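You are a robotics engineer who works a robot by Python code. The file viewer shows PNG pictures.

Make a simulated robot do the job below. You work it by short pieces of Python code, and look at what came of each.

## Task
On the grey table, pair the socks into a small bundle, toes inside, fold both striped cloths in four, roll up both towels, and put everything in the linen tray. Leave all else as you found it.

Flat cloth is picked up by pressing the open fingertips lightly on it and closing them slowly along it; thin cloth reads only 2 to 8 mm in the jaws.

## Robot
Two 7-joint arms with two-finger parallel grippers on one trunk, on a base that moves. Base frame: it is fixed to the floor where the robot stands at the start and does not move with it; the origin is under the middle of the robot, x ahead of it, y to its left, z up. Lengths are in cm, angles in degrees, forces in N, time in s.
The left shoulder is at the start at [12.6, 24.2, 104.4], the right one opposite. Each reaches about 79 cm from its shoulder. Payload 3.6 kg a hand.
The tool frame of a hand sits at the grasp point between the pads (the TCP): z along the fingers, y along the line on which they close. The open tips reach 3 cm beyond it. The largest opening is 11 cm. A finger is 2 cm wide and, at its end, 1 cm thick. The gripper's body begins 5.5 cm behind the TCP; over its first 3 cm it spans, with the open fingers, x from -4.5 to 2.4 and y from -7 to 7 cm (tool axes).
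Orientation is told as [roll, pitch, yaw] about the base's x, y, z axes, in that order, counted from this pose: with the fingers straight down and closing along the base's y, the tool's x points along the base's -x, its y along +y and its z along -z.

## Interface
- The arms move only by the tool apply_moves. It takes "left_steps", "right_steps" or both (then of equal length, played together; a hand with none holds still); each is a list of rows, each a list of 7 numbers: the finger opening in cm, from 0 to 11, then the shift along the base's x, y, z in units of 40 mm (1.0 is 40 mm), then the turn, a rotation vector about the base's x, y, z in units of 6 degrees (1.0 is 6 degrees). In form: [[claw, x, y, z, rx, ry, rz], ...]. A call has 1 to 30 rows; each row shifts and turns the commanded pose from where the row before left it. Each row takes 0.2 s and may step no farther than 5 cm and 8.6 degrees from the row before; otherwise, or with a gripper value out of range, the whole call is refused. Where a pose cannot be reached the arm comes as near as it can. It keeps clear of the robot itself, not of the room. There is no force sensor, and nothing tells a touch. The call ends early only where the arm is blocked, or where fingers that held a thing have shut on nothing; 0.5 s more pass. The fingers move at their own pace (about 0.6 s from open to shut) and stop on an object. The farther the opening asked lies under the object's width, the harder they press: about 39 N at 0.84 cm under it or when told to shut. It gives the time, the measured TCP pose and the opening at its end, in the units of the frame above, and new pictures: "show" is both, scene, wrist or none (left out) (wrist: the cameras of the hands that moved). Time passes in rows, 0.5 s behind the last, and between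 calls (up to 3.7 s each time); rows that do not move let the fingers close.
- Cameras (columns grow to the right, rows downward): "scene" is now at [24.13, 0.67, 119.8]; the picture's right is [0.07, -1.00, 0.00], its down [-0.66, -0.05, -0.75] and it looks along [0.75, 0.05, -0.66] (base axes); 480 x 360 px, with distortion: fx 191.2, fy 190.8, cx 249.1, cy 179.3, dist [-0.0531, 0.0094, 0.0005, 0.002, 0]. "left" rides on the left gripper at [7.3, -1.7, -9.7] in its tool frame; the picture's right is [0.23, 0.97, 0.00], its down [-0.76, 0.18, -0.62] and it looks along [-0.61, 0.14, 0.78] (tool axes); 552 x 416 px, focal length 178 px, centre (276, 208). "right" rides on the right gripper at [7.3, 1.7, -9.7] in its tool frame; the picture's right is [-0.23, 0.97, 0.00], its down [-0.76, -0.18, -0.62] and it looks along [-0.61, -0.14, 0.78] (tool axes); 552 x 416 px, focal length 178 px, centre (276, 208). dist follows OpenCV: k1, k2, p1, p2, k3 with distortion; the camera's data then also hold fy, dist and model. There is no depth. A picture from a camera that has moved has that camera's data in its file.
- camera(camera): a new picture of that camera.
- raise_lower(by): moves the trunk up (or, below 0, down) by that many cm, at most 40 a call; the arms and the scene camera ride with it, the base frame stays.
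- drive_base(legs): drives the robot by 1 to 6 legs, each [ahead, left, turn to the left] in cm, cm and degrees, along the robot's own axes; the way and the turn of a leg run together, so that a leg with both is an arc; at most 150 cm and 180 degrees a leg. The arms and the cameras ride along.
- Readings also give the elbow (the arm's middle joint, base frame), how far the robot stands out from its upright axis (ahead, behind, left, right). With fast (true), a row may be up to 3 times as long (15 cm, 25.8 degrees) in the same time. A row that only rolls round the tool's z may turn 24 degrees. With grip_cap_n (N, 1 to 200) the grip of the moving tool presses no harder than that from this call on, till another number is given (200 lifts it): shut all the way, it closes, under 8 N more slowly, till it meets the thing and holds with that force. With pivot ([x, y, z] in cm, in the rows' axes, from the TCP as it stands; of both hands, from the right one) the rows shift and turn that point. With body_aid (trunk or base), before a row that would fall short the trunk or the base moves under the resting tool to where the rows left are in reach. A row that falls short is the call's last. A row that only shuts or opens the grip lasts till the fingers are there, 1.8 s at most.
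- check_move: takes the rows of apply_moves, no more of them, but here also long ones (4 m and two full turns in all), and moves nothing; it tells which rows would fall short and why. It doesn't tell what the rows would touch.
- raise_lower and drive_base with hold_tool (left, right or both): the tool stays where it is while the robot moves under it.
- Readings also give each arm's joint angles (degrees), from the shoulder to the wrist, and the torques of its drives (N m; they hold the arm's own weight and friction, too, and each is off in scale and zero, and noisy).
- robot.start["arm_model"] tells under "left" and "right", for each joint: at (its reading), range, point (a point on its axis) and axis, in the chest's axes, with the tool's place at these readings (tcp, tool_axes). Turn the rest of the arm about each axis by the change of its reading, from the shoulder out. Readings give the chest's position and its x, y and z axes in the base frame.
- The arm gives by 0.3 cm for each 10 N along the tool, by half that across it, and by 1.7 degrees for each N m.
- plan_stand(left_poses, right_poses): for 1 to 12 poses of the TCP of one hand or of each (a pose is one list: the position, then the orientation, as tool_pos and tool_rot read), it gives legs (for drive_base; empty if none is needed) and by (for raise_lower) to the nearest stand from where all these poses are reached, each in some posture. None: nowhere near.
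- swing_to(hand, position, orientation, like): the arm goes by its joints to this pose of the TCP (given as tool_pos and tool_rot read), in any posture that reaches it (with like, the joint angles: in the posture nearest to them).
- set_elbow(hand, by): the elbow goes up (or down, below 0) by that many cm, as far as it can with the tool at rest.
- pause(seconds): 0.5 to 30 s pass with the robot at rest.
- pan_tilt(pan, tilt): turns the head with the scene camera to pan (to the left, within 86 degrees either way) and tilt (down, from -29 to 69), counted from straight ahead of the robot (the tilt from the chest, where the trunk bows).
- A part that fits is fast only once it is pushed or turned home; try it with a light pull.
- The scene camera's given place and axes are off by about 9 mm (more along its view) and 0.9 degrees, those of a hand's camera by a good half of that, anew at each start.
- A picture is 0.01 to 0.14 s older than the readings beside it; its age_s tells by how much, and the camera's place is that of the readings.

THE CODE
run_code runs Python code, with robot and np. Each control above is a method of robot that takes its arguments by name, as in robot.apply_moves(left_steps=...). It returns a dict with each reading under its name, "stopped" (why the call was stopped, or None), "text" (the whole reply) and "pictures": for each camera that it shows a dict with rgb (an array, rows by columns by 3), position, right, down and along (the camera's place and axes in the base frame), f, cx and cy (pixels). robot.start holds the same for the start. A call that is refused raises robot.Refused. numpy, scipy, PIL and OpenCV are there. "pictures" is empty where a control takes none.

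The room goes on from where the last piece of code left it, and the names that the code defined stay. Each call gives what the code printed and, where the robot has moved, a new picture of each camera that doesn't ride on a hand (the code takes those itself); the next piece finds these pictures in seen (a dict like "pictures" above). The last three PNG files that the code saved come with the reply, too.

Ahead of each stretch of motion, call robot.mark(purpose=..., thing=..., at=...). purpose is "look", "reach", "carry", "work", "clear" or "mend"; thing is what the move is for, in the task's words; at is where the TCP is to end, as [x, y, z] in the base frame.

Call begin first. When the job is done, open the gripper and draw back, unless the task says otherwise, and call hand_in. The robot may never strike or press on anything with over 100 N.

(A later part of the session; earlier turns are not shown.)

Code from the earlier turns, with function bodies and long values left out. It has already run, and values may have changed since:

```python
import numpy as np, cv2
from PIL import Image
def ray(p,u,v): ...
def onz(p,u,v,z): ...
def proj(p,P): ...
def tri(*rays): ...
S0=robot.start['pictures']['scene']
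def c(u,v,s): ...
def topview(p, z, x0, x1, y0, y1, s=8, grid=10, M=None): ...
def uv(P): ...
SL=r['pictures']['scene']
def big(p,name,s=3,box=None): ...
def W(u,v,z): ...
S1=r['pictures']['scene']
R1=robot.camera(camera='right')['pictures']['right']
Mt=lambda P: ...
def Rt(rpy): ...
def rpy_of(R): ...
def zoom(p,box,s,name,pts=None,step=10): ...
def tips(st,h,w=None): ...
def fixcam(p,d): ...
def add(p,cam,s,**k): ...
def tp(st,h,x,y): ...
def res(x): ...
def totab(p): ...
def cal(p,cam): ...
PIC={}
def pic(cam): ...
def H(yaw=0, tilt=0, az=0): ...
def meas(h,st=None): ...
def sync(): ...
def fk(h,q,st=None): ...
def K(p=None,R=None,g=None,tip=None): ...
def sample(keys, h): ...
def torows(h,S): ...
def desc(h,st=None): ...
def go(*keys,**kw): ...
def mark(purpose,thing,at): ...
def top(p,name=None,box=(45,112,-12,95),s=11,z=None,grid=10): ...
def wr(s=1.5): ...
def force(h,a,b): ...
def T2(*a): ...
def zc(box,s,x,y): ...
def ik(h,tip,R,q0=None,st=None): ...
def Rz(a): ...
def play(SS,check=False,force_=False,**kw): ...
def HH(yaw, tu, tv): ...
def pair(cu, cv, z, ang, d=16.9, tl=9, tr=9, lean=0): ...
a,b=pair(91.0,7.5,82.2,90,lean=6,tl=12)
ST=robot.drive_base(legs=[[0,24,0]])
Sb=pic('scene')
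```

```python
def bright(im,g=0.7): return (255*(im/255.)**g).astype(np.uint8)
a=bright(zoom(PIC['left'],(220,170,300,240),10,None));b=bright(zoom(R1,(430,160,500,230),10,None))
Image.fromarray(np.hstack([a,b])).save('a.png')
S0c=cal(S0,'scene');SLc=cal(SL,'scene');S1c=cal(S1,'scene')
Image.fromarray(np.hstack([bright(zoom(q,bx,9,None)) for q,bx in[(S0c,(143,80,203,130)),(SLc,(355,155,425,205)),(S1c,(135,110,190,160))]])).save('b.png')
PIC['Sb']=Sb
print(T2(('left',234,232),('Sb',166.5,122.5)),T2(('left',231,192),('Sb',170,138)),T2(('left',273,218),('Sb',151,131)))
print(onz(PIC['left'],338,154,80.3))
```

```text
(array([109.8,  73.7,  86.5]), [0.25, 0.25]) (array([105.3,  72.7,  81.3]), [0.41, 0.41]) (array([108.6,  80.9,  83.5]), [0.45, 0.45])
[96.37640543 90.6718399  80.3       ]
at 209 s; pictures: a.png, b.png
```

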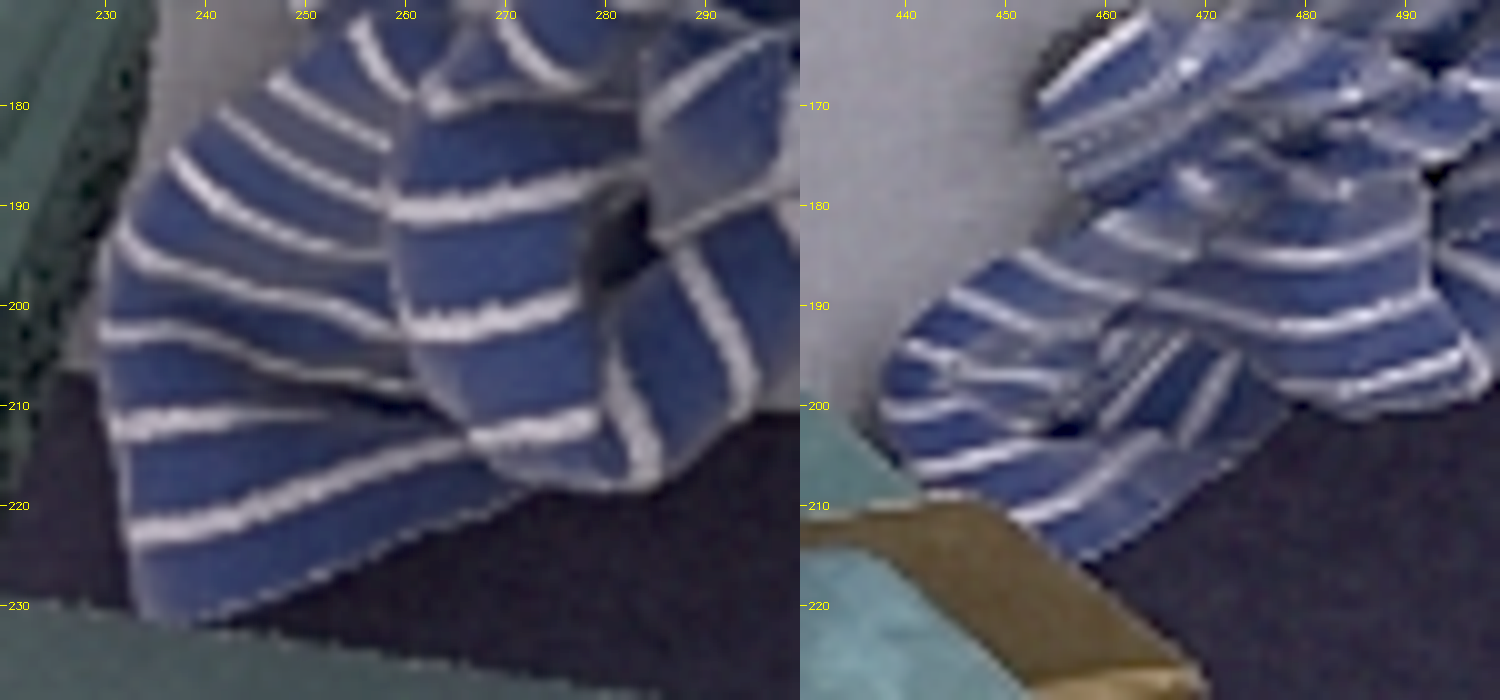

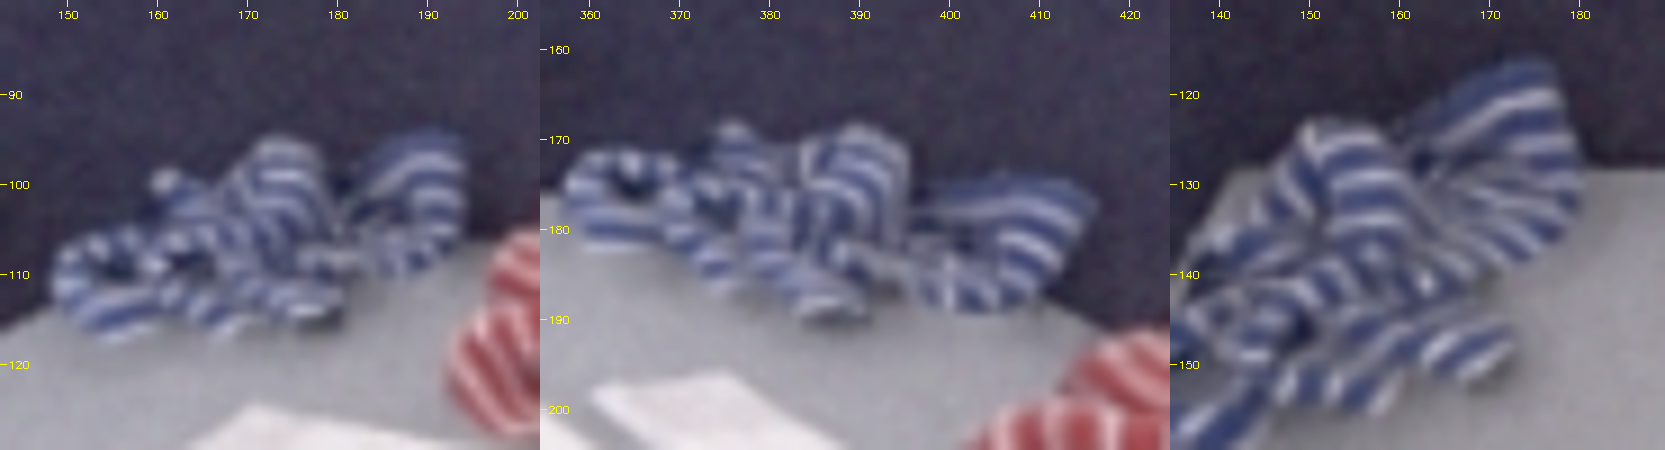

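```python
print(T2(('left',310,108),('Sb',127.5,169.5)),T2(('left',320,114),('Sb',123,166.5)),T2(('left',335,123),('Sb',117.5,164)),T2(('left',335,140),('Sb',116,158)))
Image.fromarray(bright(top(PIC['left'],None,(84,108,70,94),30,grid=2,z=81.5))).save('a.png')
```

```text
(array([89.8, 84.9, 80.5]), [0.14, 0.14]) (array([89.9, 86. , 81.9]), [0.09, 0.09]) (array([90.6, 88. , 82.5]), [0.12, 0.12]) (array([91.8, 88. , 84.5]), [0.17, 0.17])
at 209 s; pictures: a.png
```

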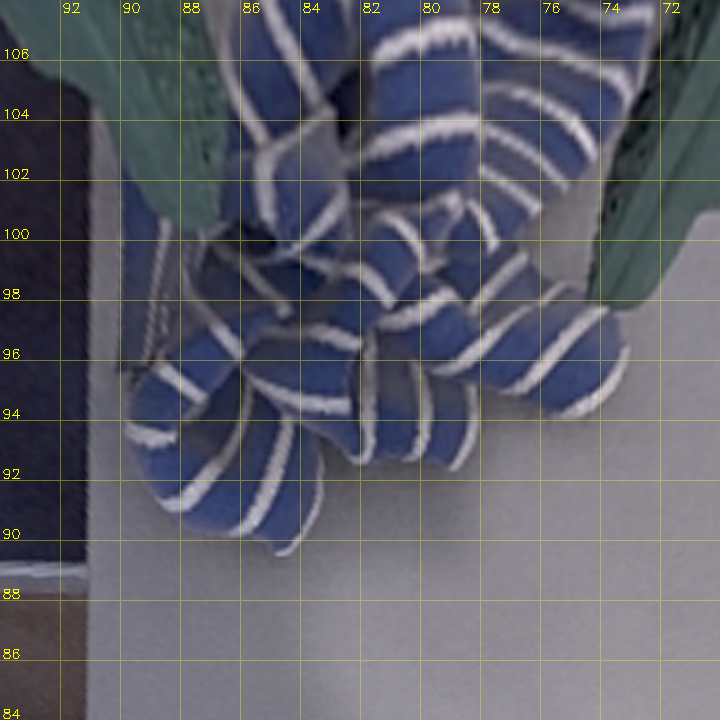

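```python
mark('reach','blue striped cloth',(90.6,85,83.5))
go((8,K(tip=(90.6,85,86),R=H(-68,8,0),g=4),None),(4,K(tip=(90.8,85,80.6),R=H(-78,6,0)),None))
go((6,K(tip=(90.8,85,80.55),g=0),None),(1,K(),None))
wr(1.7);Image.open('w.png').save('w0.png')
mark('work','blue striped cloth',(75,56,126))
go((4,K(tip=(88.5,83,90)),None),(13,K(tip=(75,56,123),R=H(-70,28,-40)),None))
ST=robot.pause(seconds=1)
wr(1.7);zoom(pic('scene'),(70,30,270,250),5,'a.png');
```

```text
l tip [90.79 85.18 80.67] z[ 0.1  -0.   -0.99] y[0.97 0.21 0.1 ] w 3.97 q [84, 38, -100, 38, 119, -76, -58] err [-0.01  0.18  0.07]
l tip [90.83 85.16 80.69] z[ 0.11 -0.   -0.99] y[0.97 0.21 0.1 ] w 0.84 q [84, 38, -100, 38, 119, -76, -58] err [0.03 0.16 0.14]
l tip [ 74.93  56.14 122.97] z[ 0.36 -0.3  -0.88] y[0.89 0.38 0.23] w 0.20 q [140, 49, -95, 110, 142, -95, 23] err [-0.06  0.13 -0.03]
at 225 s; pictures: scene, w0.png, w.png, a.png
```

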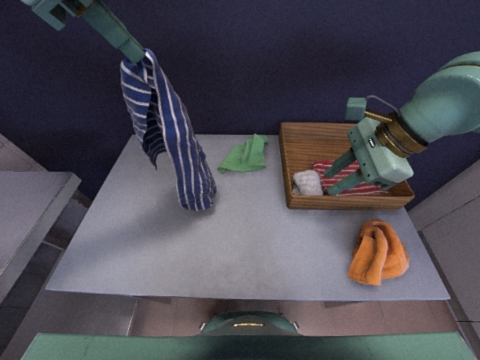

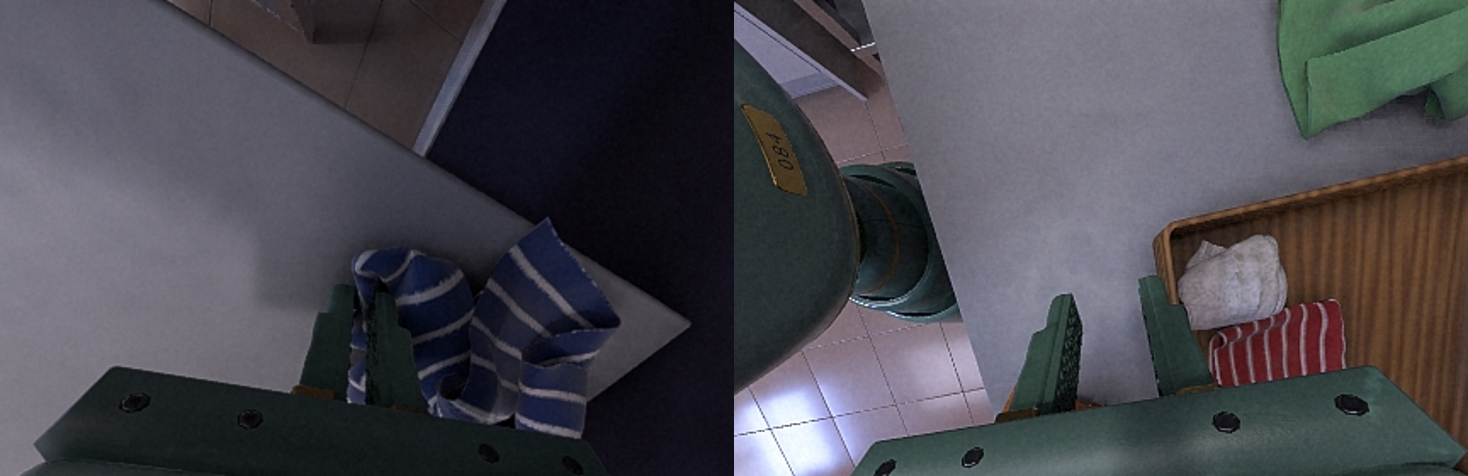

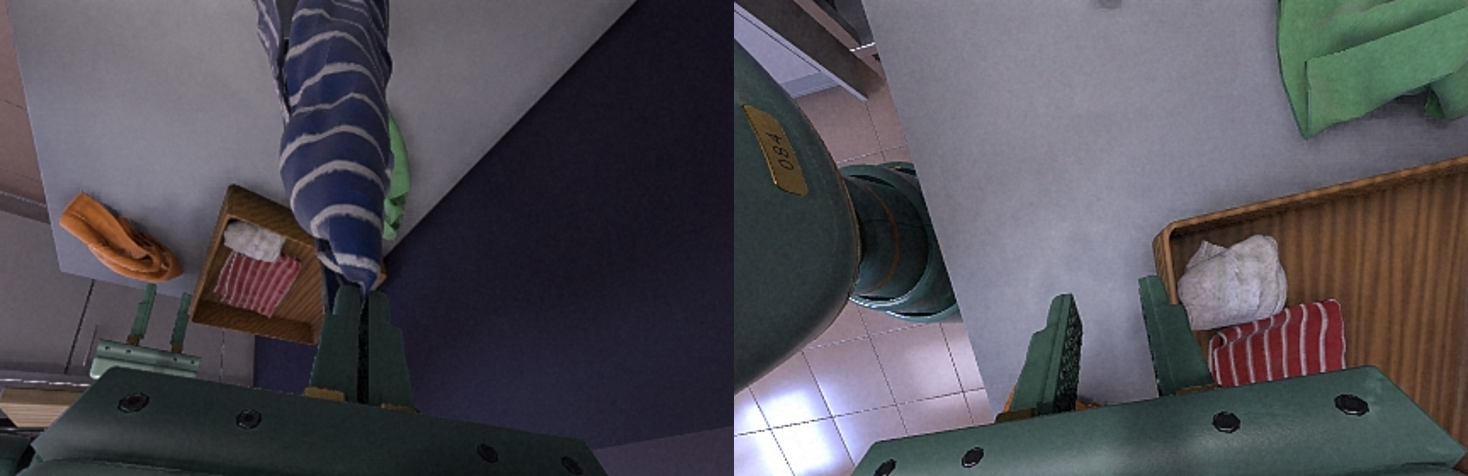

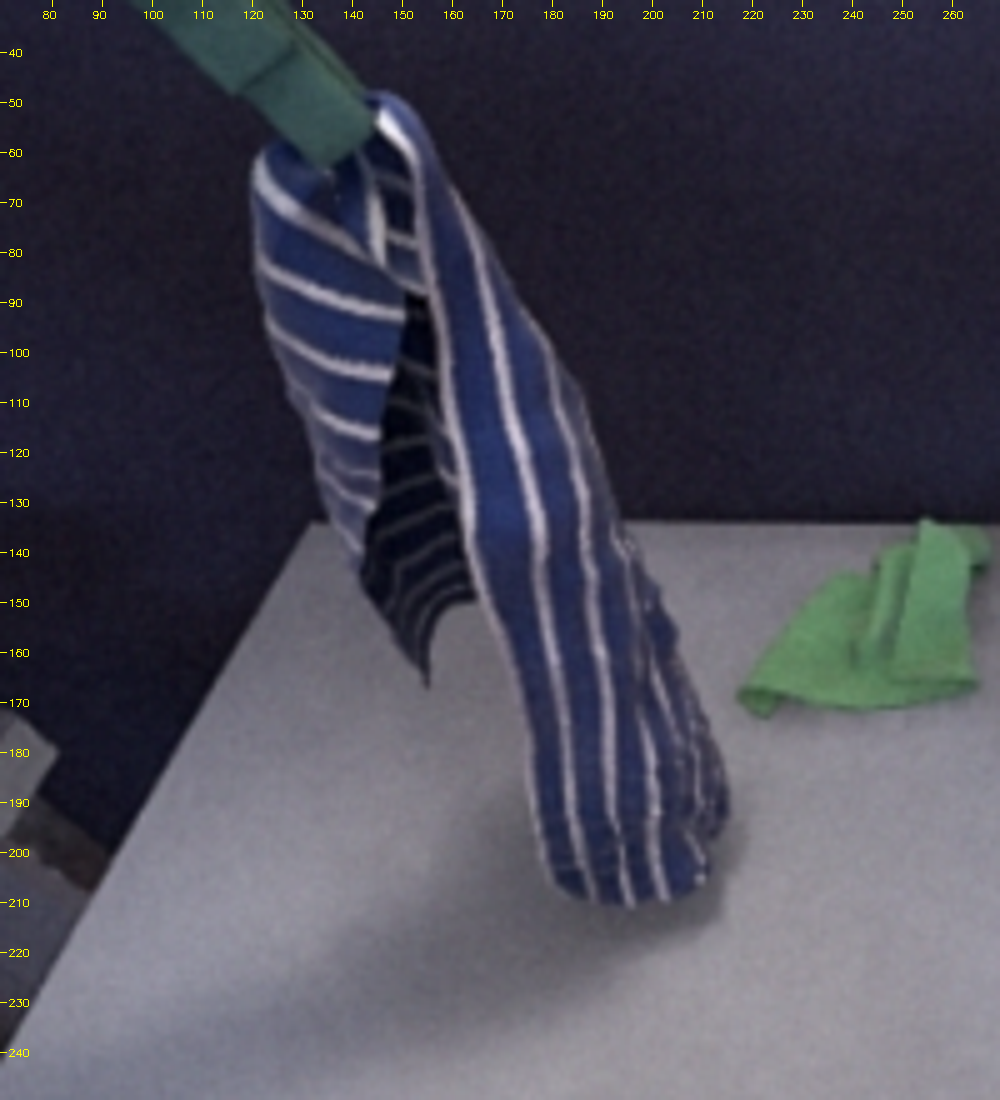

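```python
mark('reach','blue striped cloth',(71,48,103))
go((12,K(tip=(79,54,126),R=H(0,26,-5)),K(tip=(70,44,104),R=H(-113,55,67),g=3)))
ST=robot.pause(seconds=1)
wr(1.7);zoom(pic('scene'),(110,30,270,230),6,'a.png');Image.fromarray(bright(zoom(PIC['right'],(170,0,400,230),5,None))).save('b.png')
```

```text
l tip [ 78.98  54.19 126.02] z[ 0.44 -0.03 -0.9 ] y[ 0.01  1.   -0.03] w 0.20 q [153, 31, -112, 97, 144, -96, 89] err [-0.02  0.18  0.02]
r tip [ 69.93  44.07 103.96] z[ 0.32  0.75 -0.57] y[ 0.92 -0.39 -0.  ] w 2.99 q [81, 39, -77, 134, -142, 60, 17] err [-0.07  0.07 -0.04]
at 230 s; pictures: scene, w.png, a.png, b.png
```

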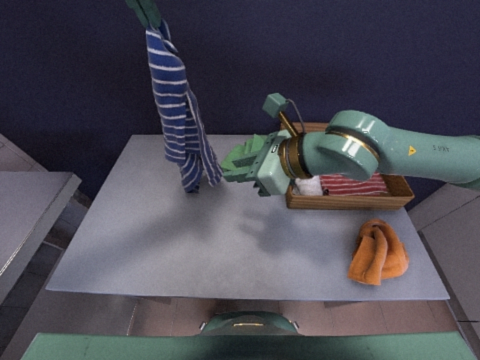

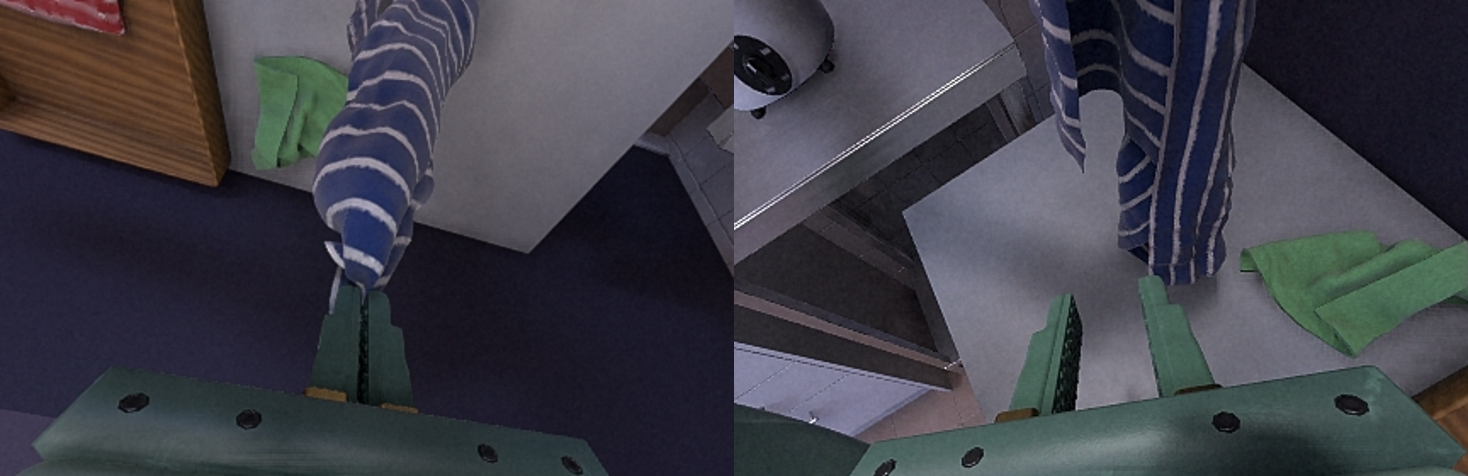

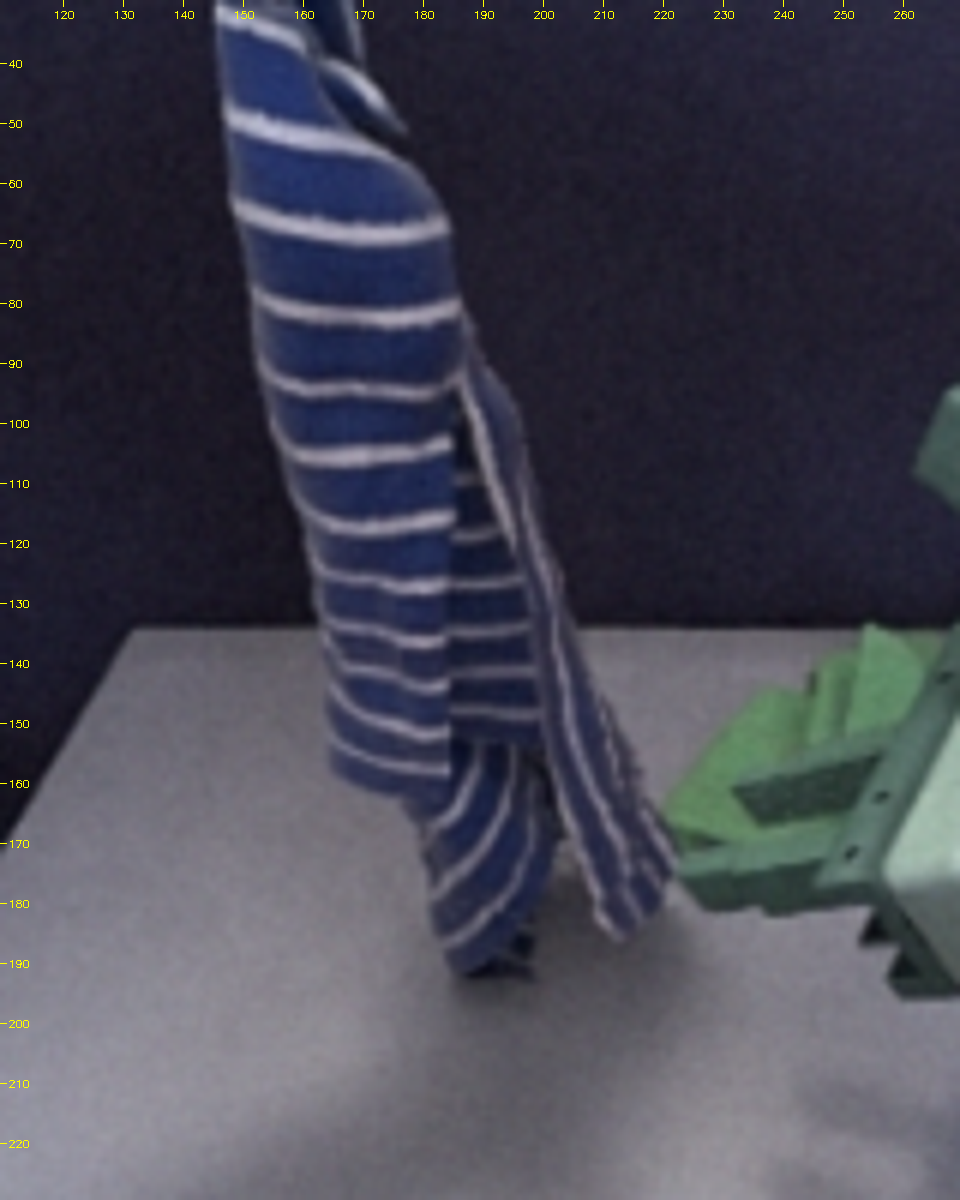

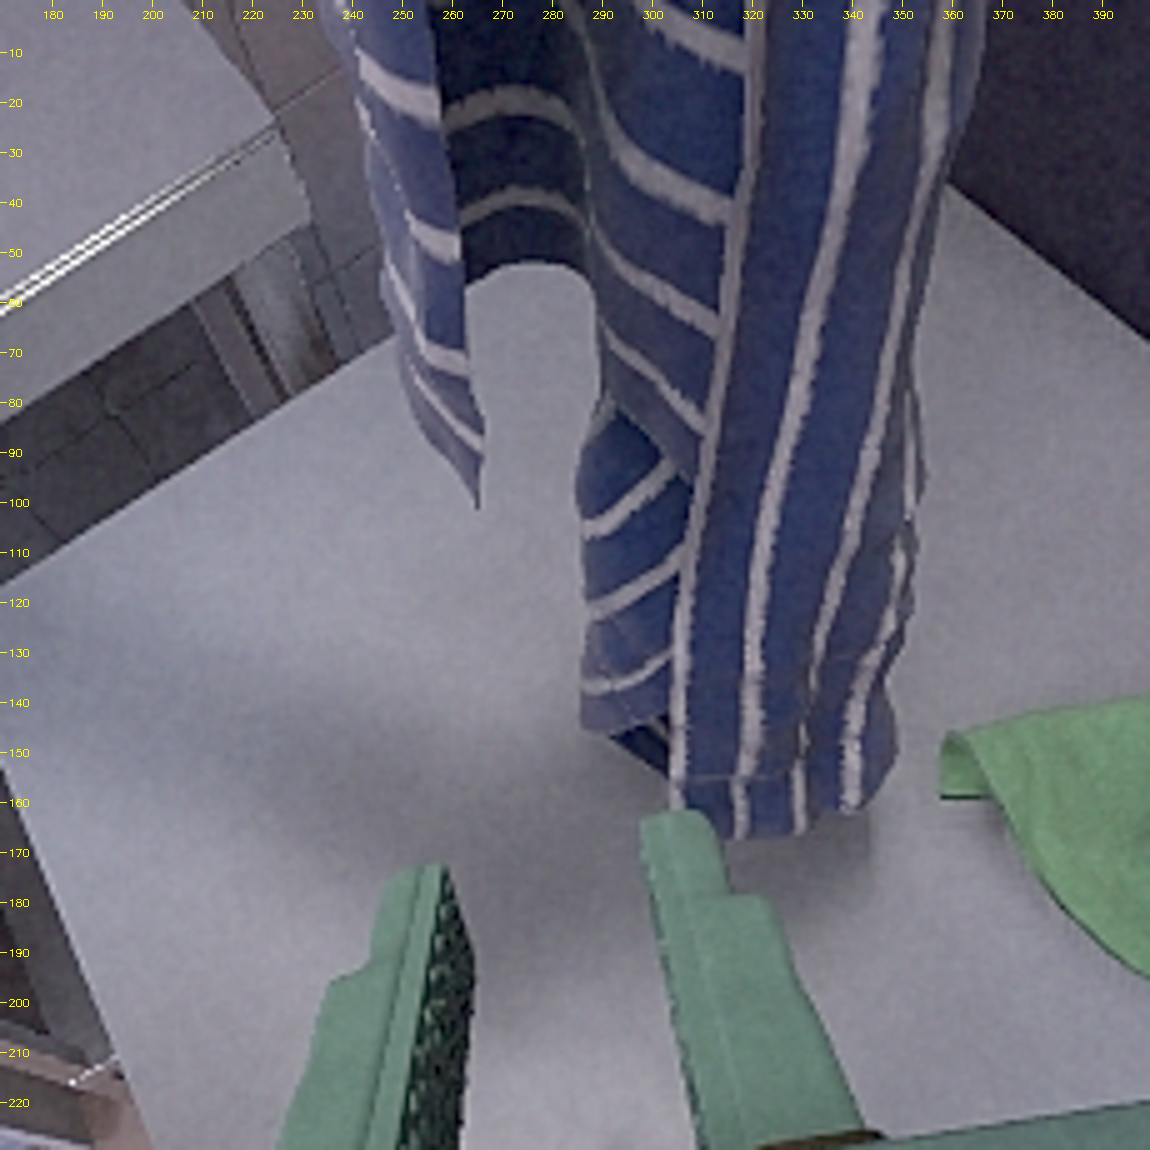

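```python
print(T2(('right',265,101.5),('scene',184.5,165)),T2(('right',266,89),('scene',184.3,158.3)),T2(('right',263,73),('scene',184.3,152)),T2(('right',261,49),('scene',184,144)))
print(T2(('right',251,80),('scene',173,161.5)))
print(ray(PIC['right'],266,89))
```

```text
(array([ 73.8,  55.1, 100.8]), [0.1, 0.1]) (array([ 74.2,  54.8, 102.4]), [0.05, 0.05]) (array([ 74.2,  54.2, 104.4]), [0.09, 0.09]) (array([ 74.5,  53.8, 106.6]), [0.13, 0.13])
(array([ 73.5,  57.2, 102.2]), [0.14, 0.14])
(array([ 69.00585712,  37.46595425, 116.98414489]), array([ 0.22645452,  0.74564213, -0.62668666]))
at 230 s; pictures: none, as the robot has not moved
```

```python
Rg=H(-98,56,82);zd=Rg[:,2];Tg=np.array([74.1,56.4,101.6])
go((4,None,K(tip=Tg-4*zd,R=Rg)),(4,None,K(tip=Tg)))
a=bright(zoom(pic('right'),(200,100,360,240),5,None))
go((3,None,K(g=0)),(1,None,K()))
b=bright(zoom(pic('right'),(200,100,360,240),5,None))
Image.fromarray(np.hstack([a,b])).save('a.png');zoom(pic('scene'),(130,10,270,200),6,'b.png');
```

```text
r tip [ 74.06  56.53 101.52] z[ 0.12  0.82 -0.56] y[ 0.99 -0.14 -0.  ] w 2.99 q [83, 17, -82, 103, -120, 48, -8] err [-0.04  0.13 -0.08]
r tip [ 74.1   56.5  101.59] z[ 0.11  0.82 -0.56] y[ 0.99 -0.14 -0.  ] w 0.17 q [83, 17, -81, 103, -119, 48, -9] err [-0.    0.1  -0.01]
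at 234 s; pictures: scene, a.png, b.png
```

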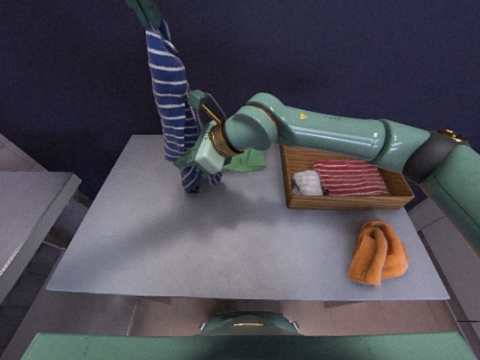

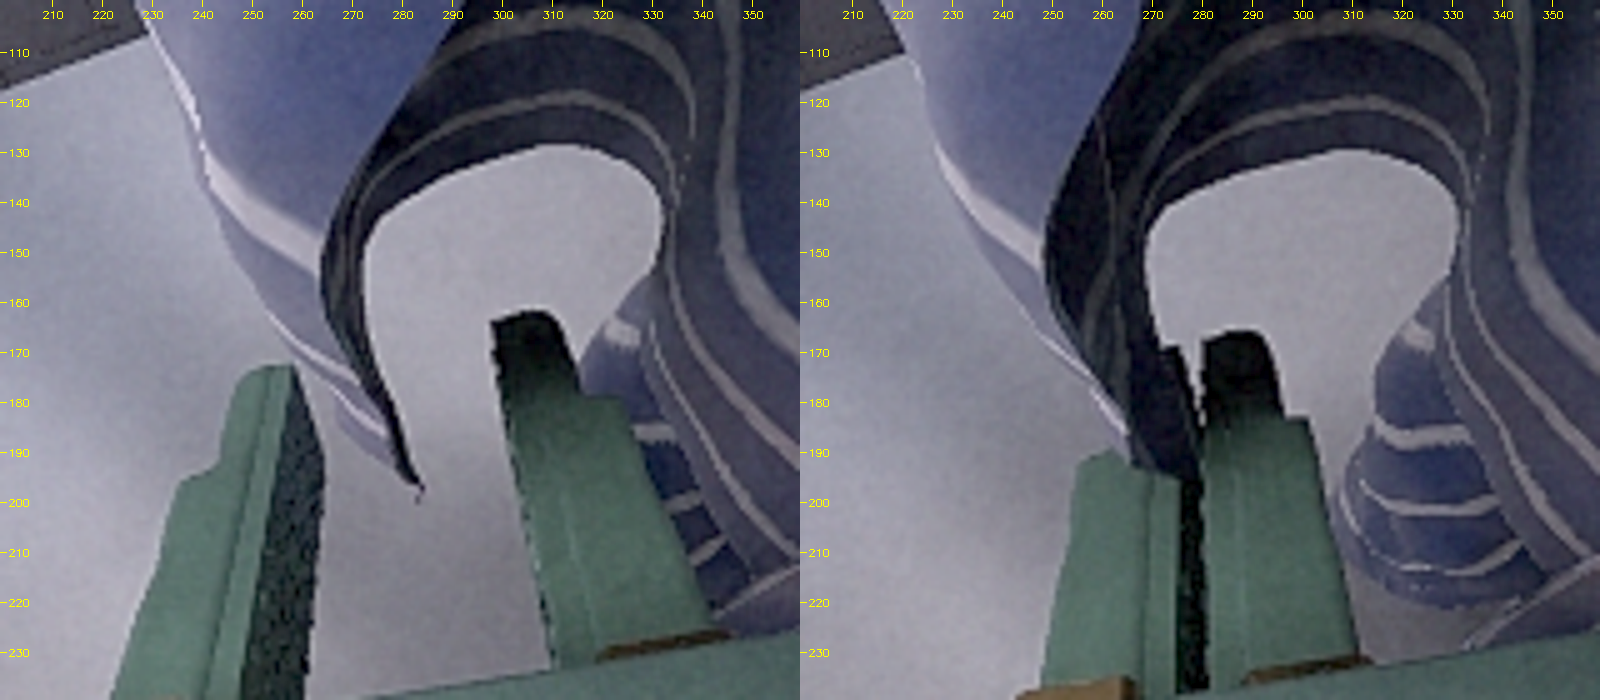

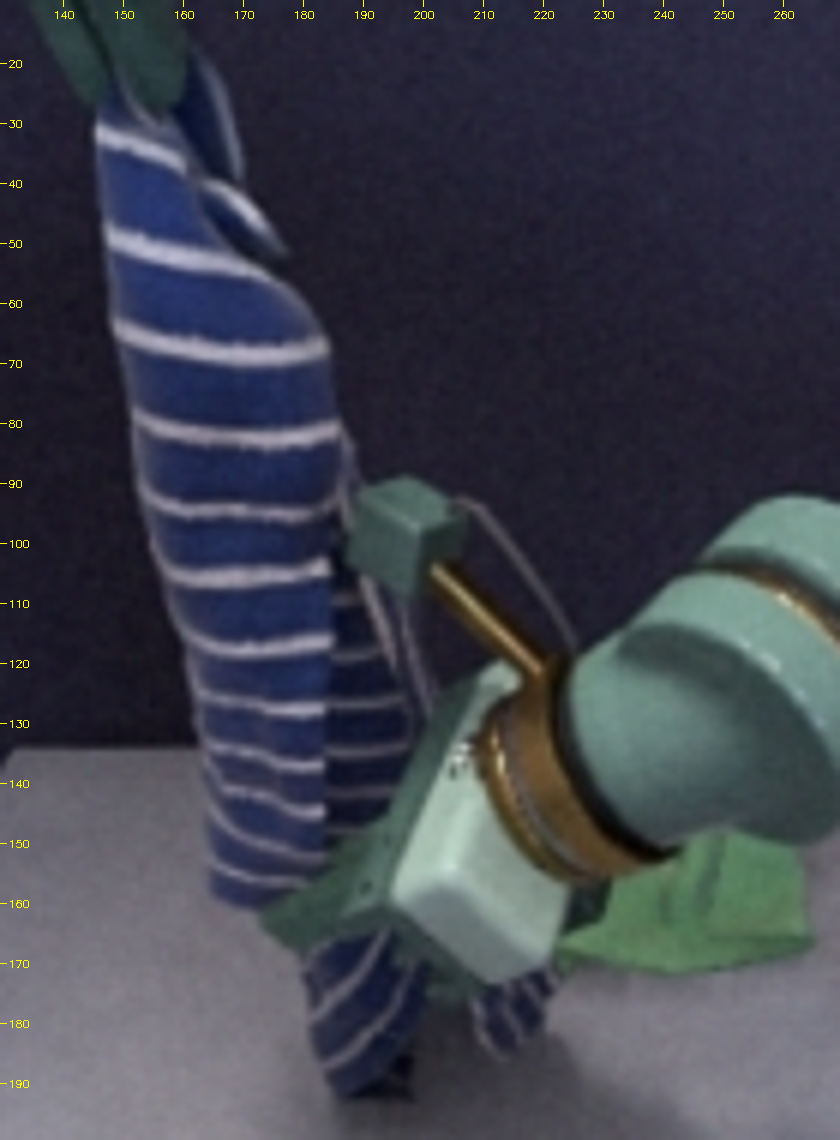

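```python
mark('work','blue striped cloth',(77,44,126))
keys=[(4,K(tip=(77,60,125)),K(tip=(76,47.5,107),R=H(-95,45,80))),(5,K(tip=(76,68,122),R=H(-20,32,-25)),K(tip=(77,44.5,121),R=H(-92,28,60)))]
go(*keys)
big(pic('scene'),'b.png',4,(0,0,330,300))
keys=[(4,K(tip=(73,62.5,111.5),R=H(-35,46,-42)),K(tip=(78,45,126),R=H(-108,22,45))),(4,K(tip=(73,53.5,105.5),R=H(-48,56,-52)),K(tip=(78.5,45,127.5),R=H(-128,20,38)))]
go(*keys)
wr(1.7);zoom(pic('scene'),(110,10,290,230),5,'a.png');
```

```text
l tip [ 75.99  68.12 121.99] z[ 0.48 -0.23 -0.85] y[ 0.35  0.94 -0.05] w 0.20 q [145, 66, -102, 114, 136, -97, 60] err [-0.02  0.13 -0.01]
r tip [ 76.86  44.72 121.04] z[ 0.24  0.4  -0.88] y[ 0.97 -0.08  0.22] w 0.17 q [125, 19, -83, 92, -100, 92, -37] err [-0.15  0.23  0.04]
l tip [ 73.16  53.58 106.35] z[ 0.52 -0.66 -0.54] y[ 0.76  0.65 -0.06] w 0.20 q [113, 72, -107, 140, 72, -35, 45] err [0.13 0.11 0.78]
r tip [ 78.22  45.3  126.66] z[ 0.25  0.2  -0.95] y[ 0.78 -0.62  0.08] w 0.17 q [136, 6, -90, 70, -100, 109, -19] err [-0.24  0.34 -0.82]
at 240 s; pictures: scene, b.png, w.png, a.png
```

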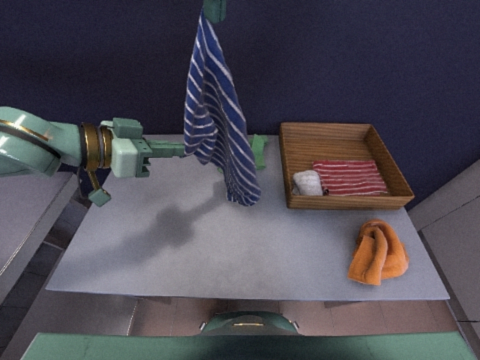

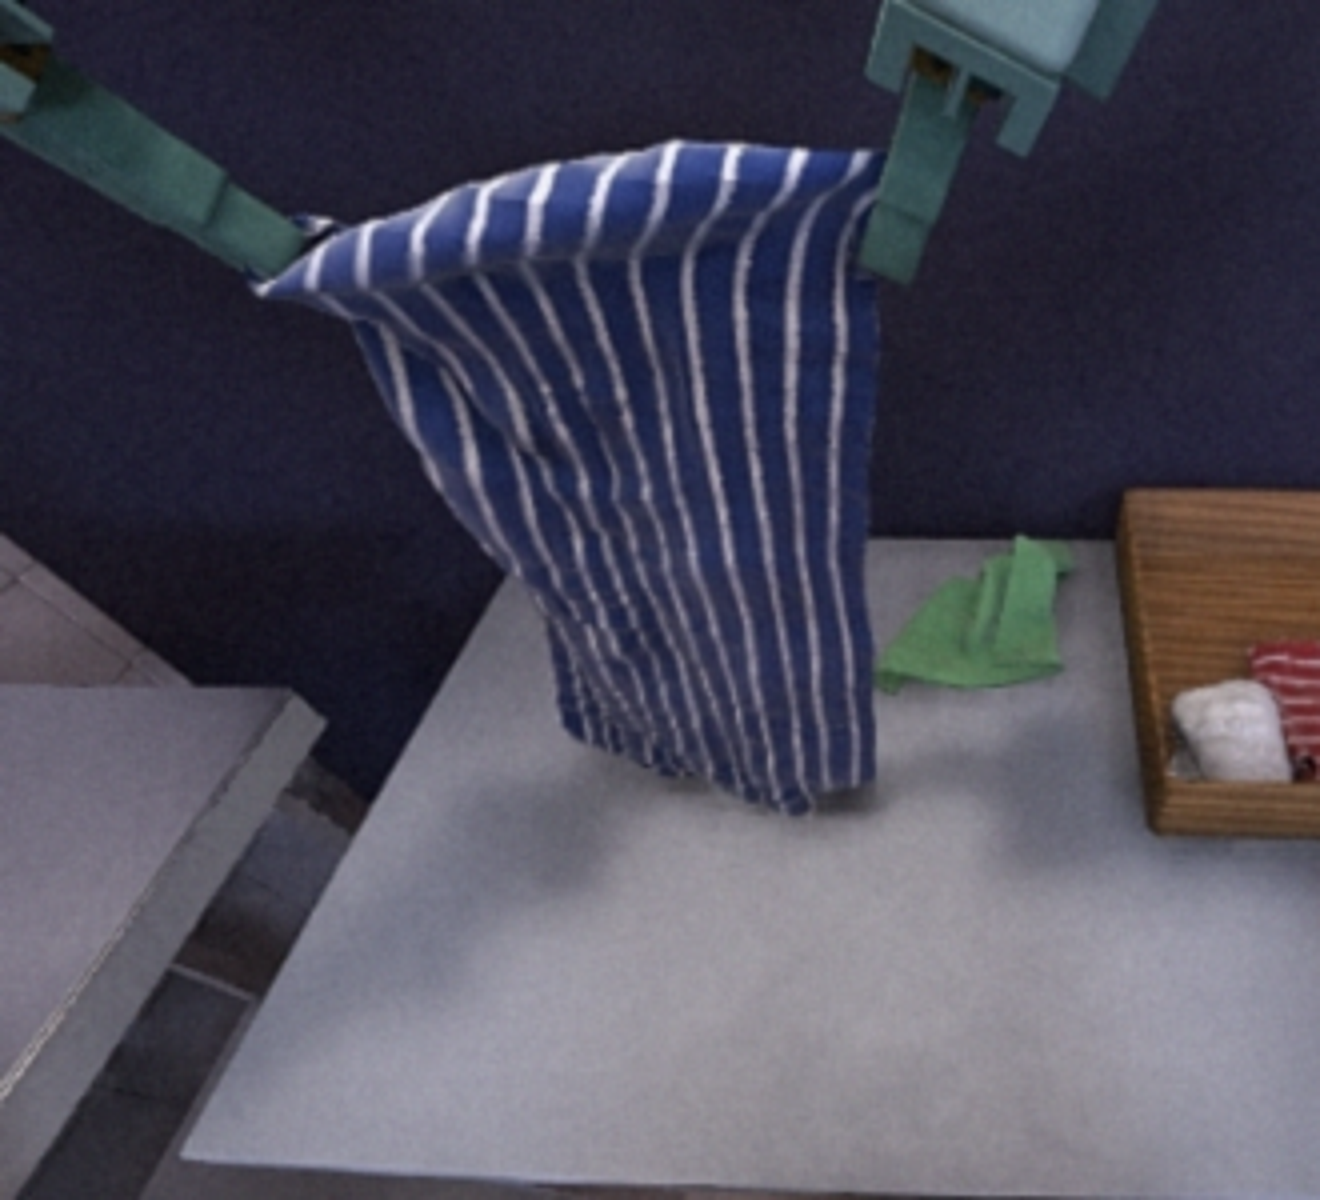

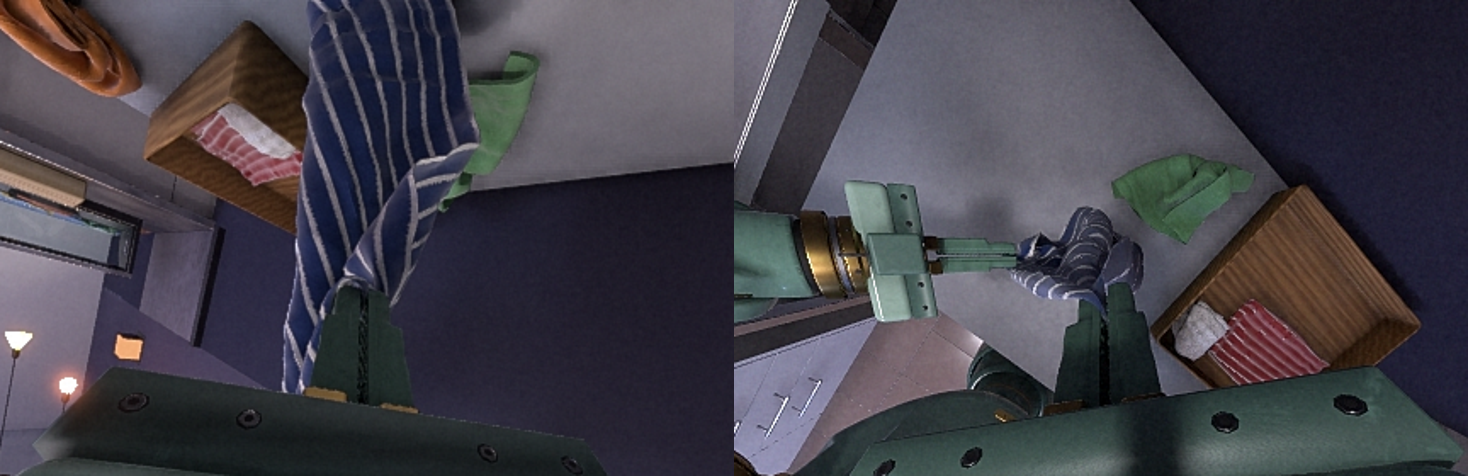

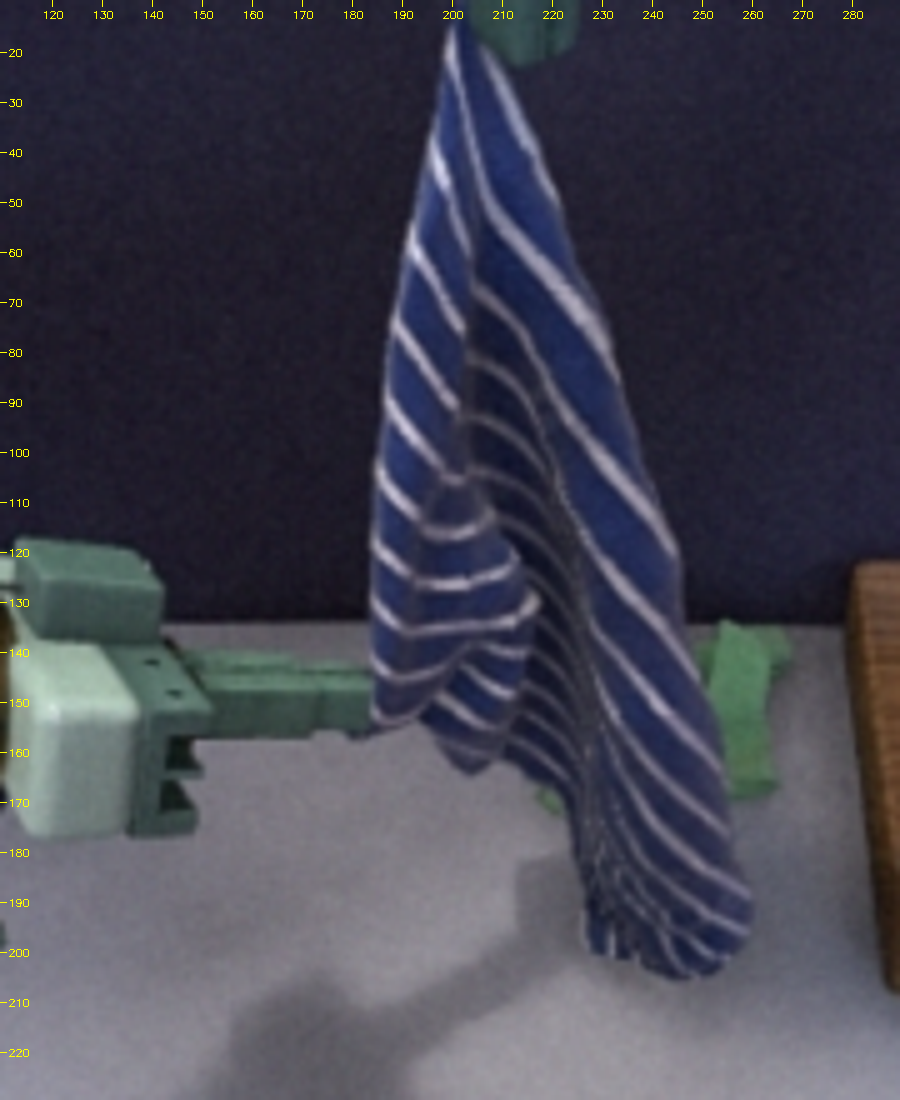

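```python
go((2,K(tip=(73.5,52,107.8)),K(tip=(78.5,45,127.2))),(3,K(g=3),K()),(4,K(tip=(71.5,57,109.5),R=H(-55,56,-58)),K()))
ST=robot.pause(seconds=.8)
wr(1.7);zoom(pic('scene'),(140,10,290,230),5,'a.png');Image.fromarray(np.hstack([bright(zoom(PIC['left'],(190,40,370,240),4,None)),bright(zoom(PIC['right'],(200,90,320,190),8,None))])).save('b.png')
```

```text
l tip [ 71.43  57.14 109.53] z[ 0.44 -0.7  -0.56] y[ 0.83  0.56 -0.05] w 3.02 q [119, 80, -105, 138, 109, -41, 11] err [-0.06  0.13  0.04]
r tip [ 78.49  45.13 127.17] z[ 0.27  0.21 -0.94] y[ 0.78 -0.62  0.08] w 0.17 q [136, 6, -89, 70, -100, 109, -18] err [-0.01  0.13 -0.03]
at 246 s; pictures: scene, w.png, a.png, b.png
```

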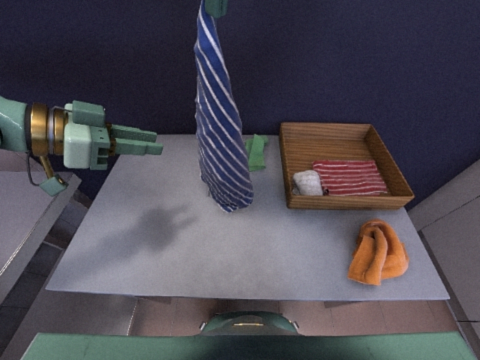

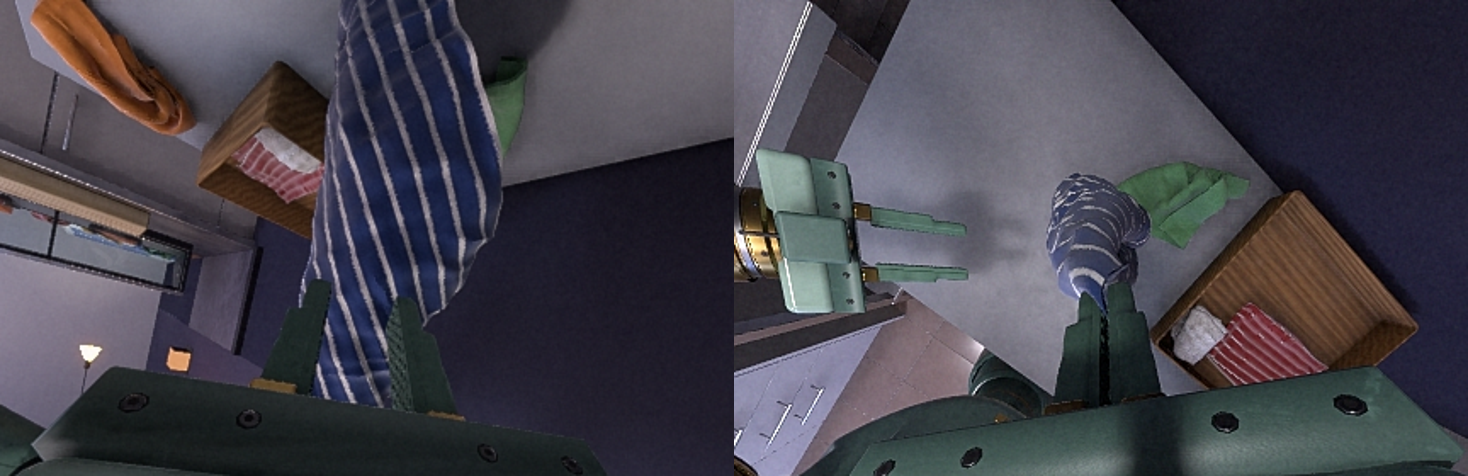

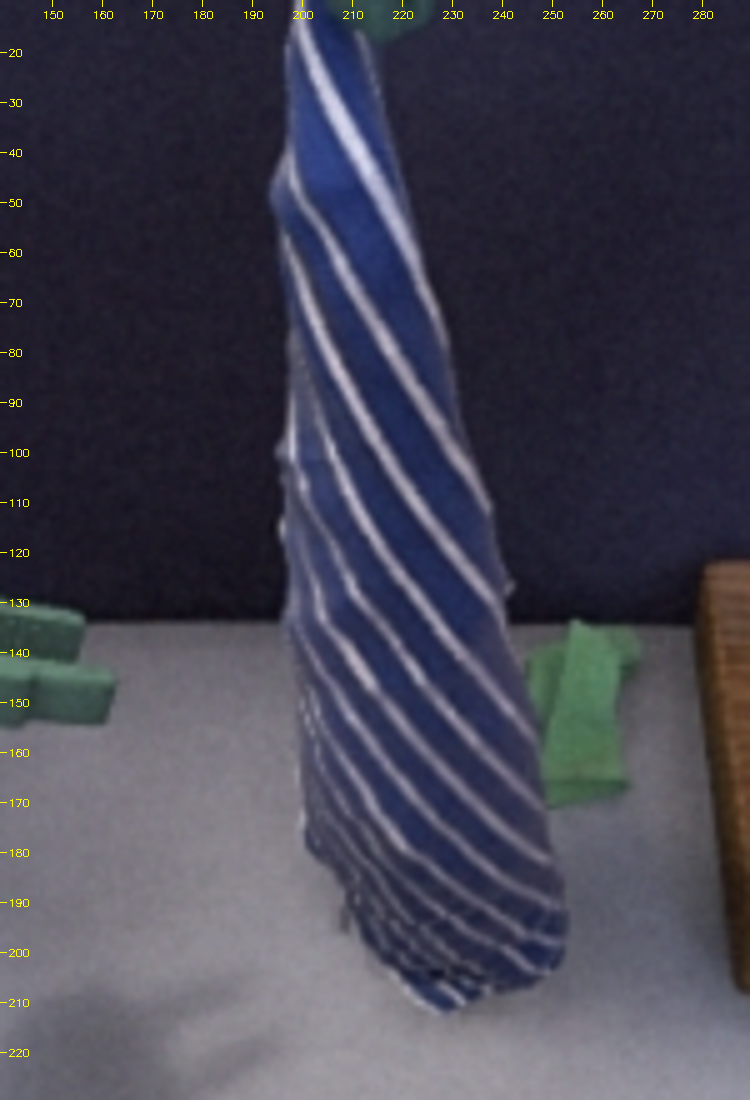

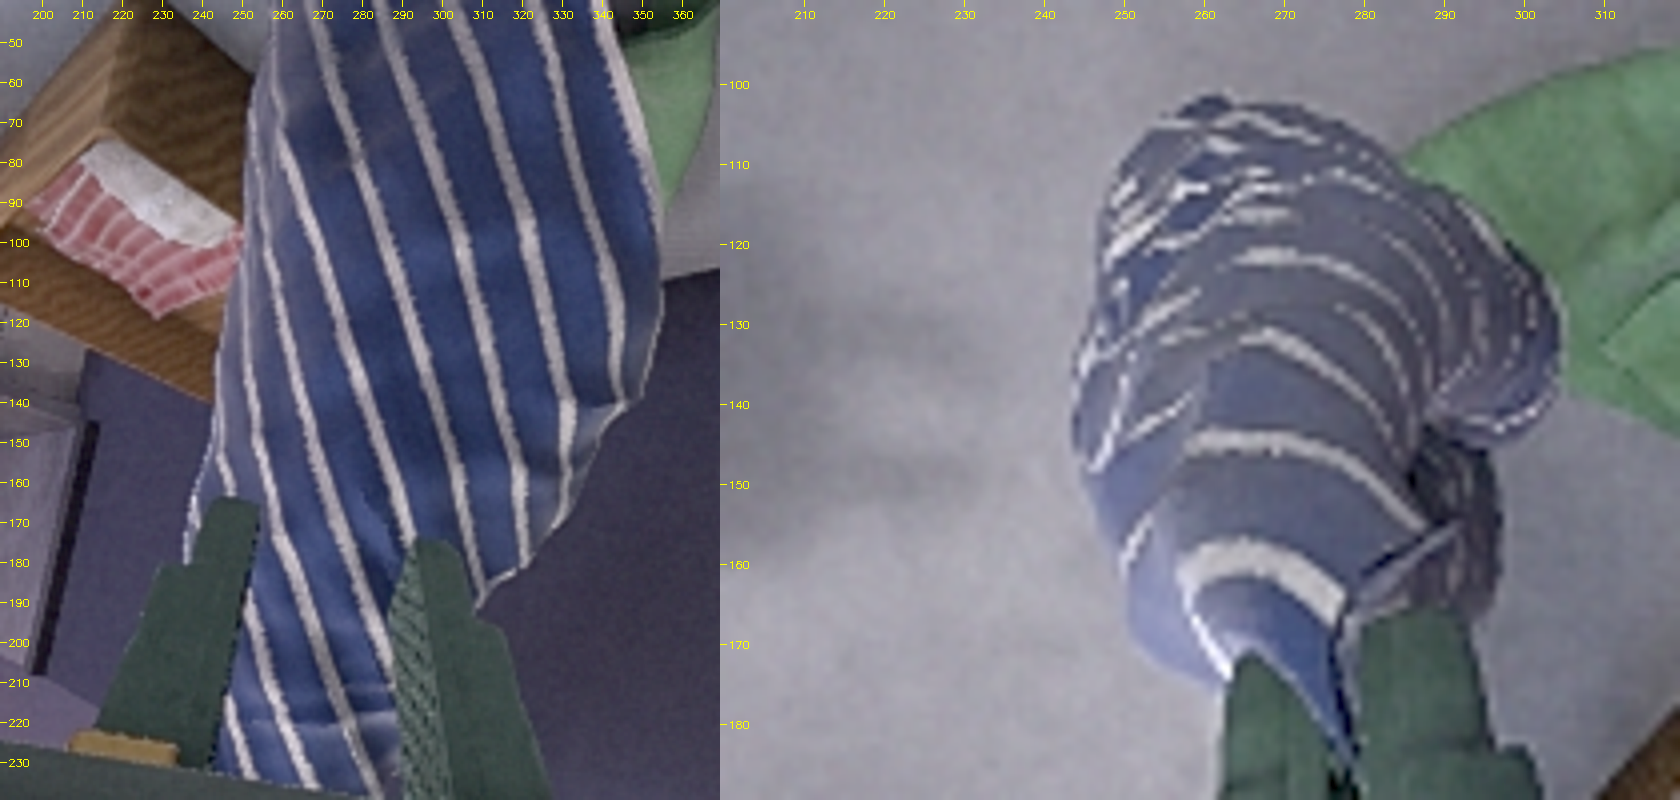

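```python
mark('reach','blue striped cloth',(72,50,107))
go((15,K(tip=(70.5,54,107.5),R=H(-56,54,-56)),K(tip=(79.5,45,127.2),R=H(-242,19,35))))
ST=robot.pause(seconds=1)
wr(1.7);zoom(pic('scene'),(140,10,290,230),5,'a.png');Image.fromarray(np.hstack([bright(zoom(PIC['left'],(170,40,370,240),4,None)),bright(zoom(PIC['right'],(250,70,370,170),8,None))])).save('b.png')
```

```text
l tip [ 70.48  54.15 107.54] z[ 0.45 -0.67 -0.58] y[ 0.83  0.56 -0.  ] w 3.02 q [117, 75, -106, 142, 90, -40, 29] err [-0.03  0.15  0.03]
r tip [ 79.51  45.09 127.15] z[ 0.27  0.18 -0.95] y[-0.84 -0.44 -0.32] w 0.17 q [134, 4, -86, 66, -107, 114, 91] err [ 0.01  0.1  -0.05]
at 251 s; pictures: scene, w.png, a.png, b.png
```

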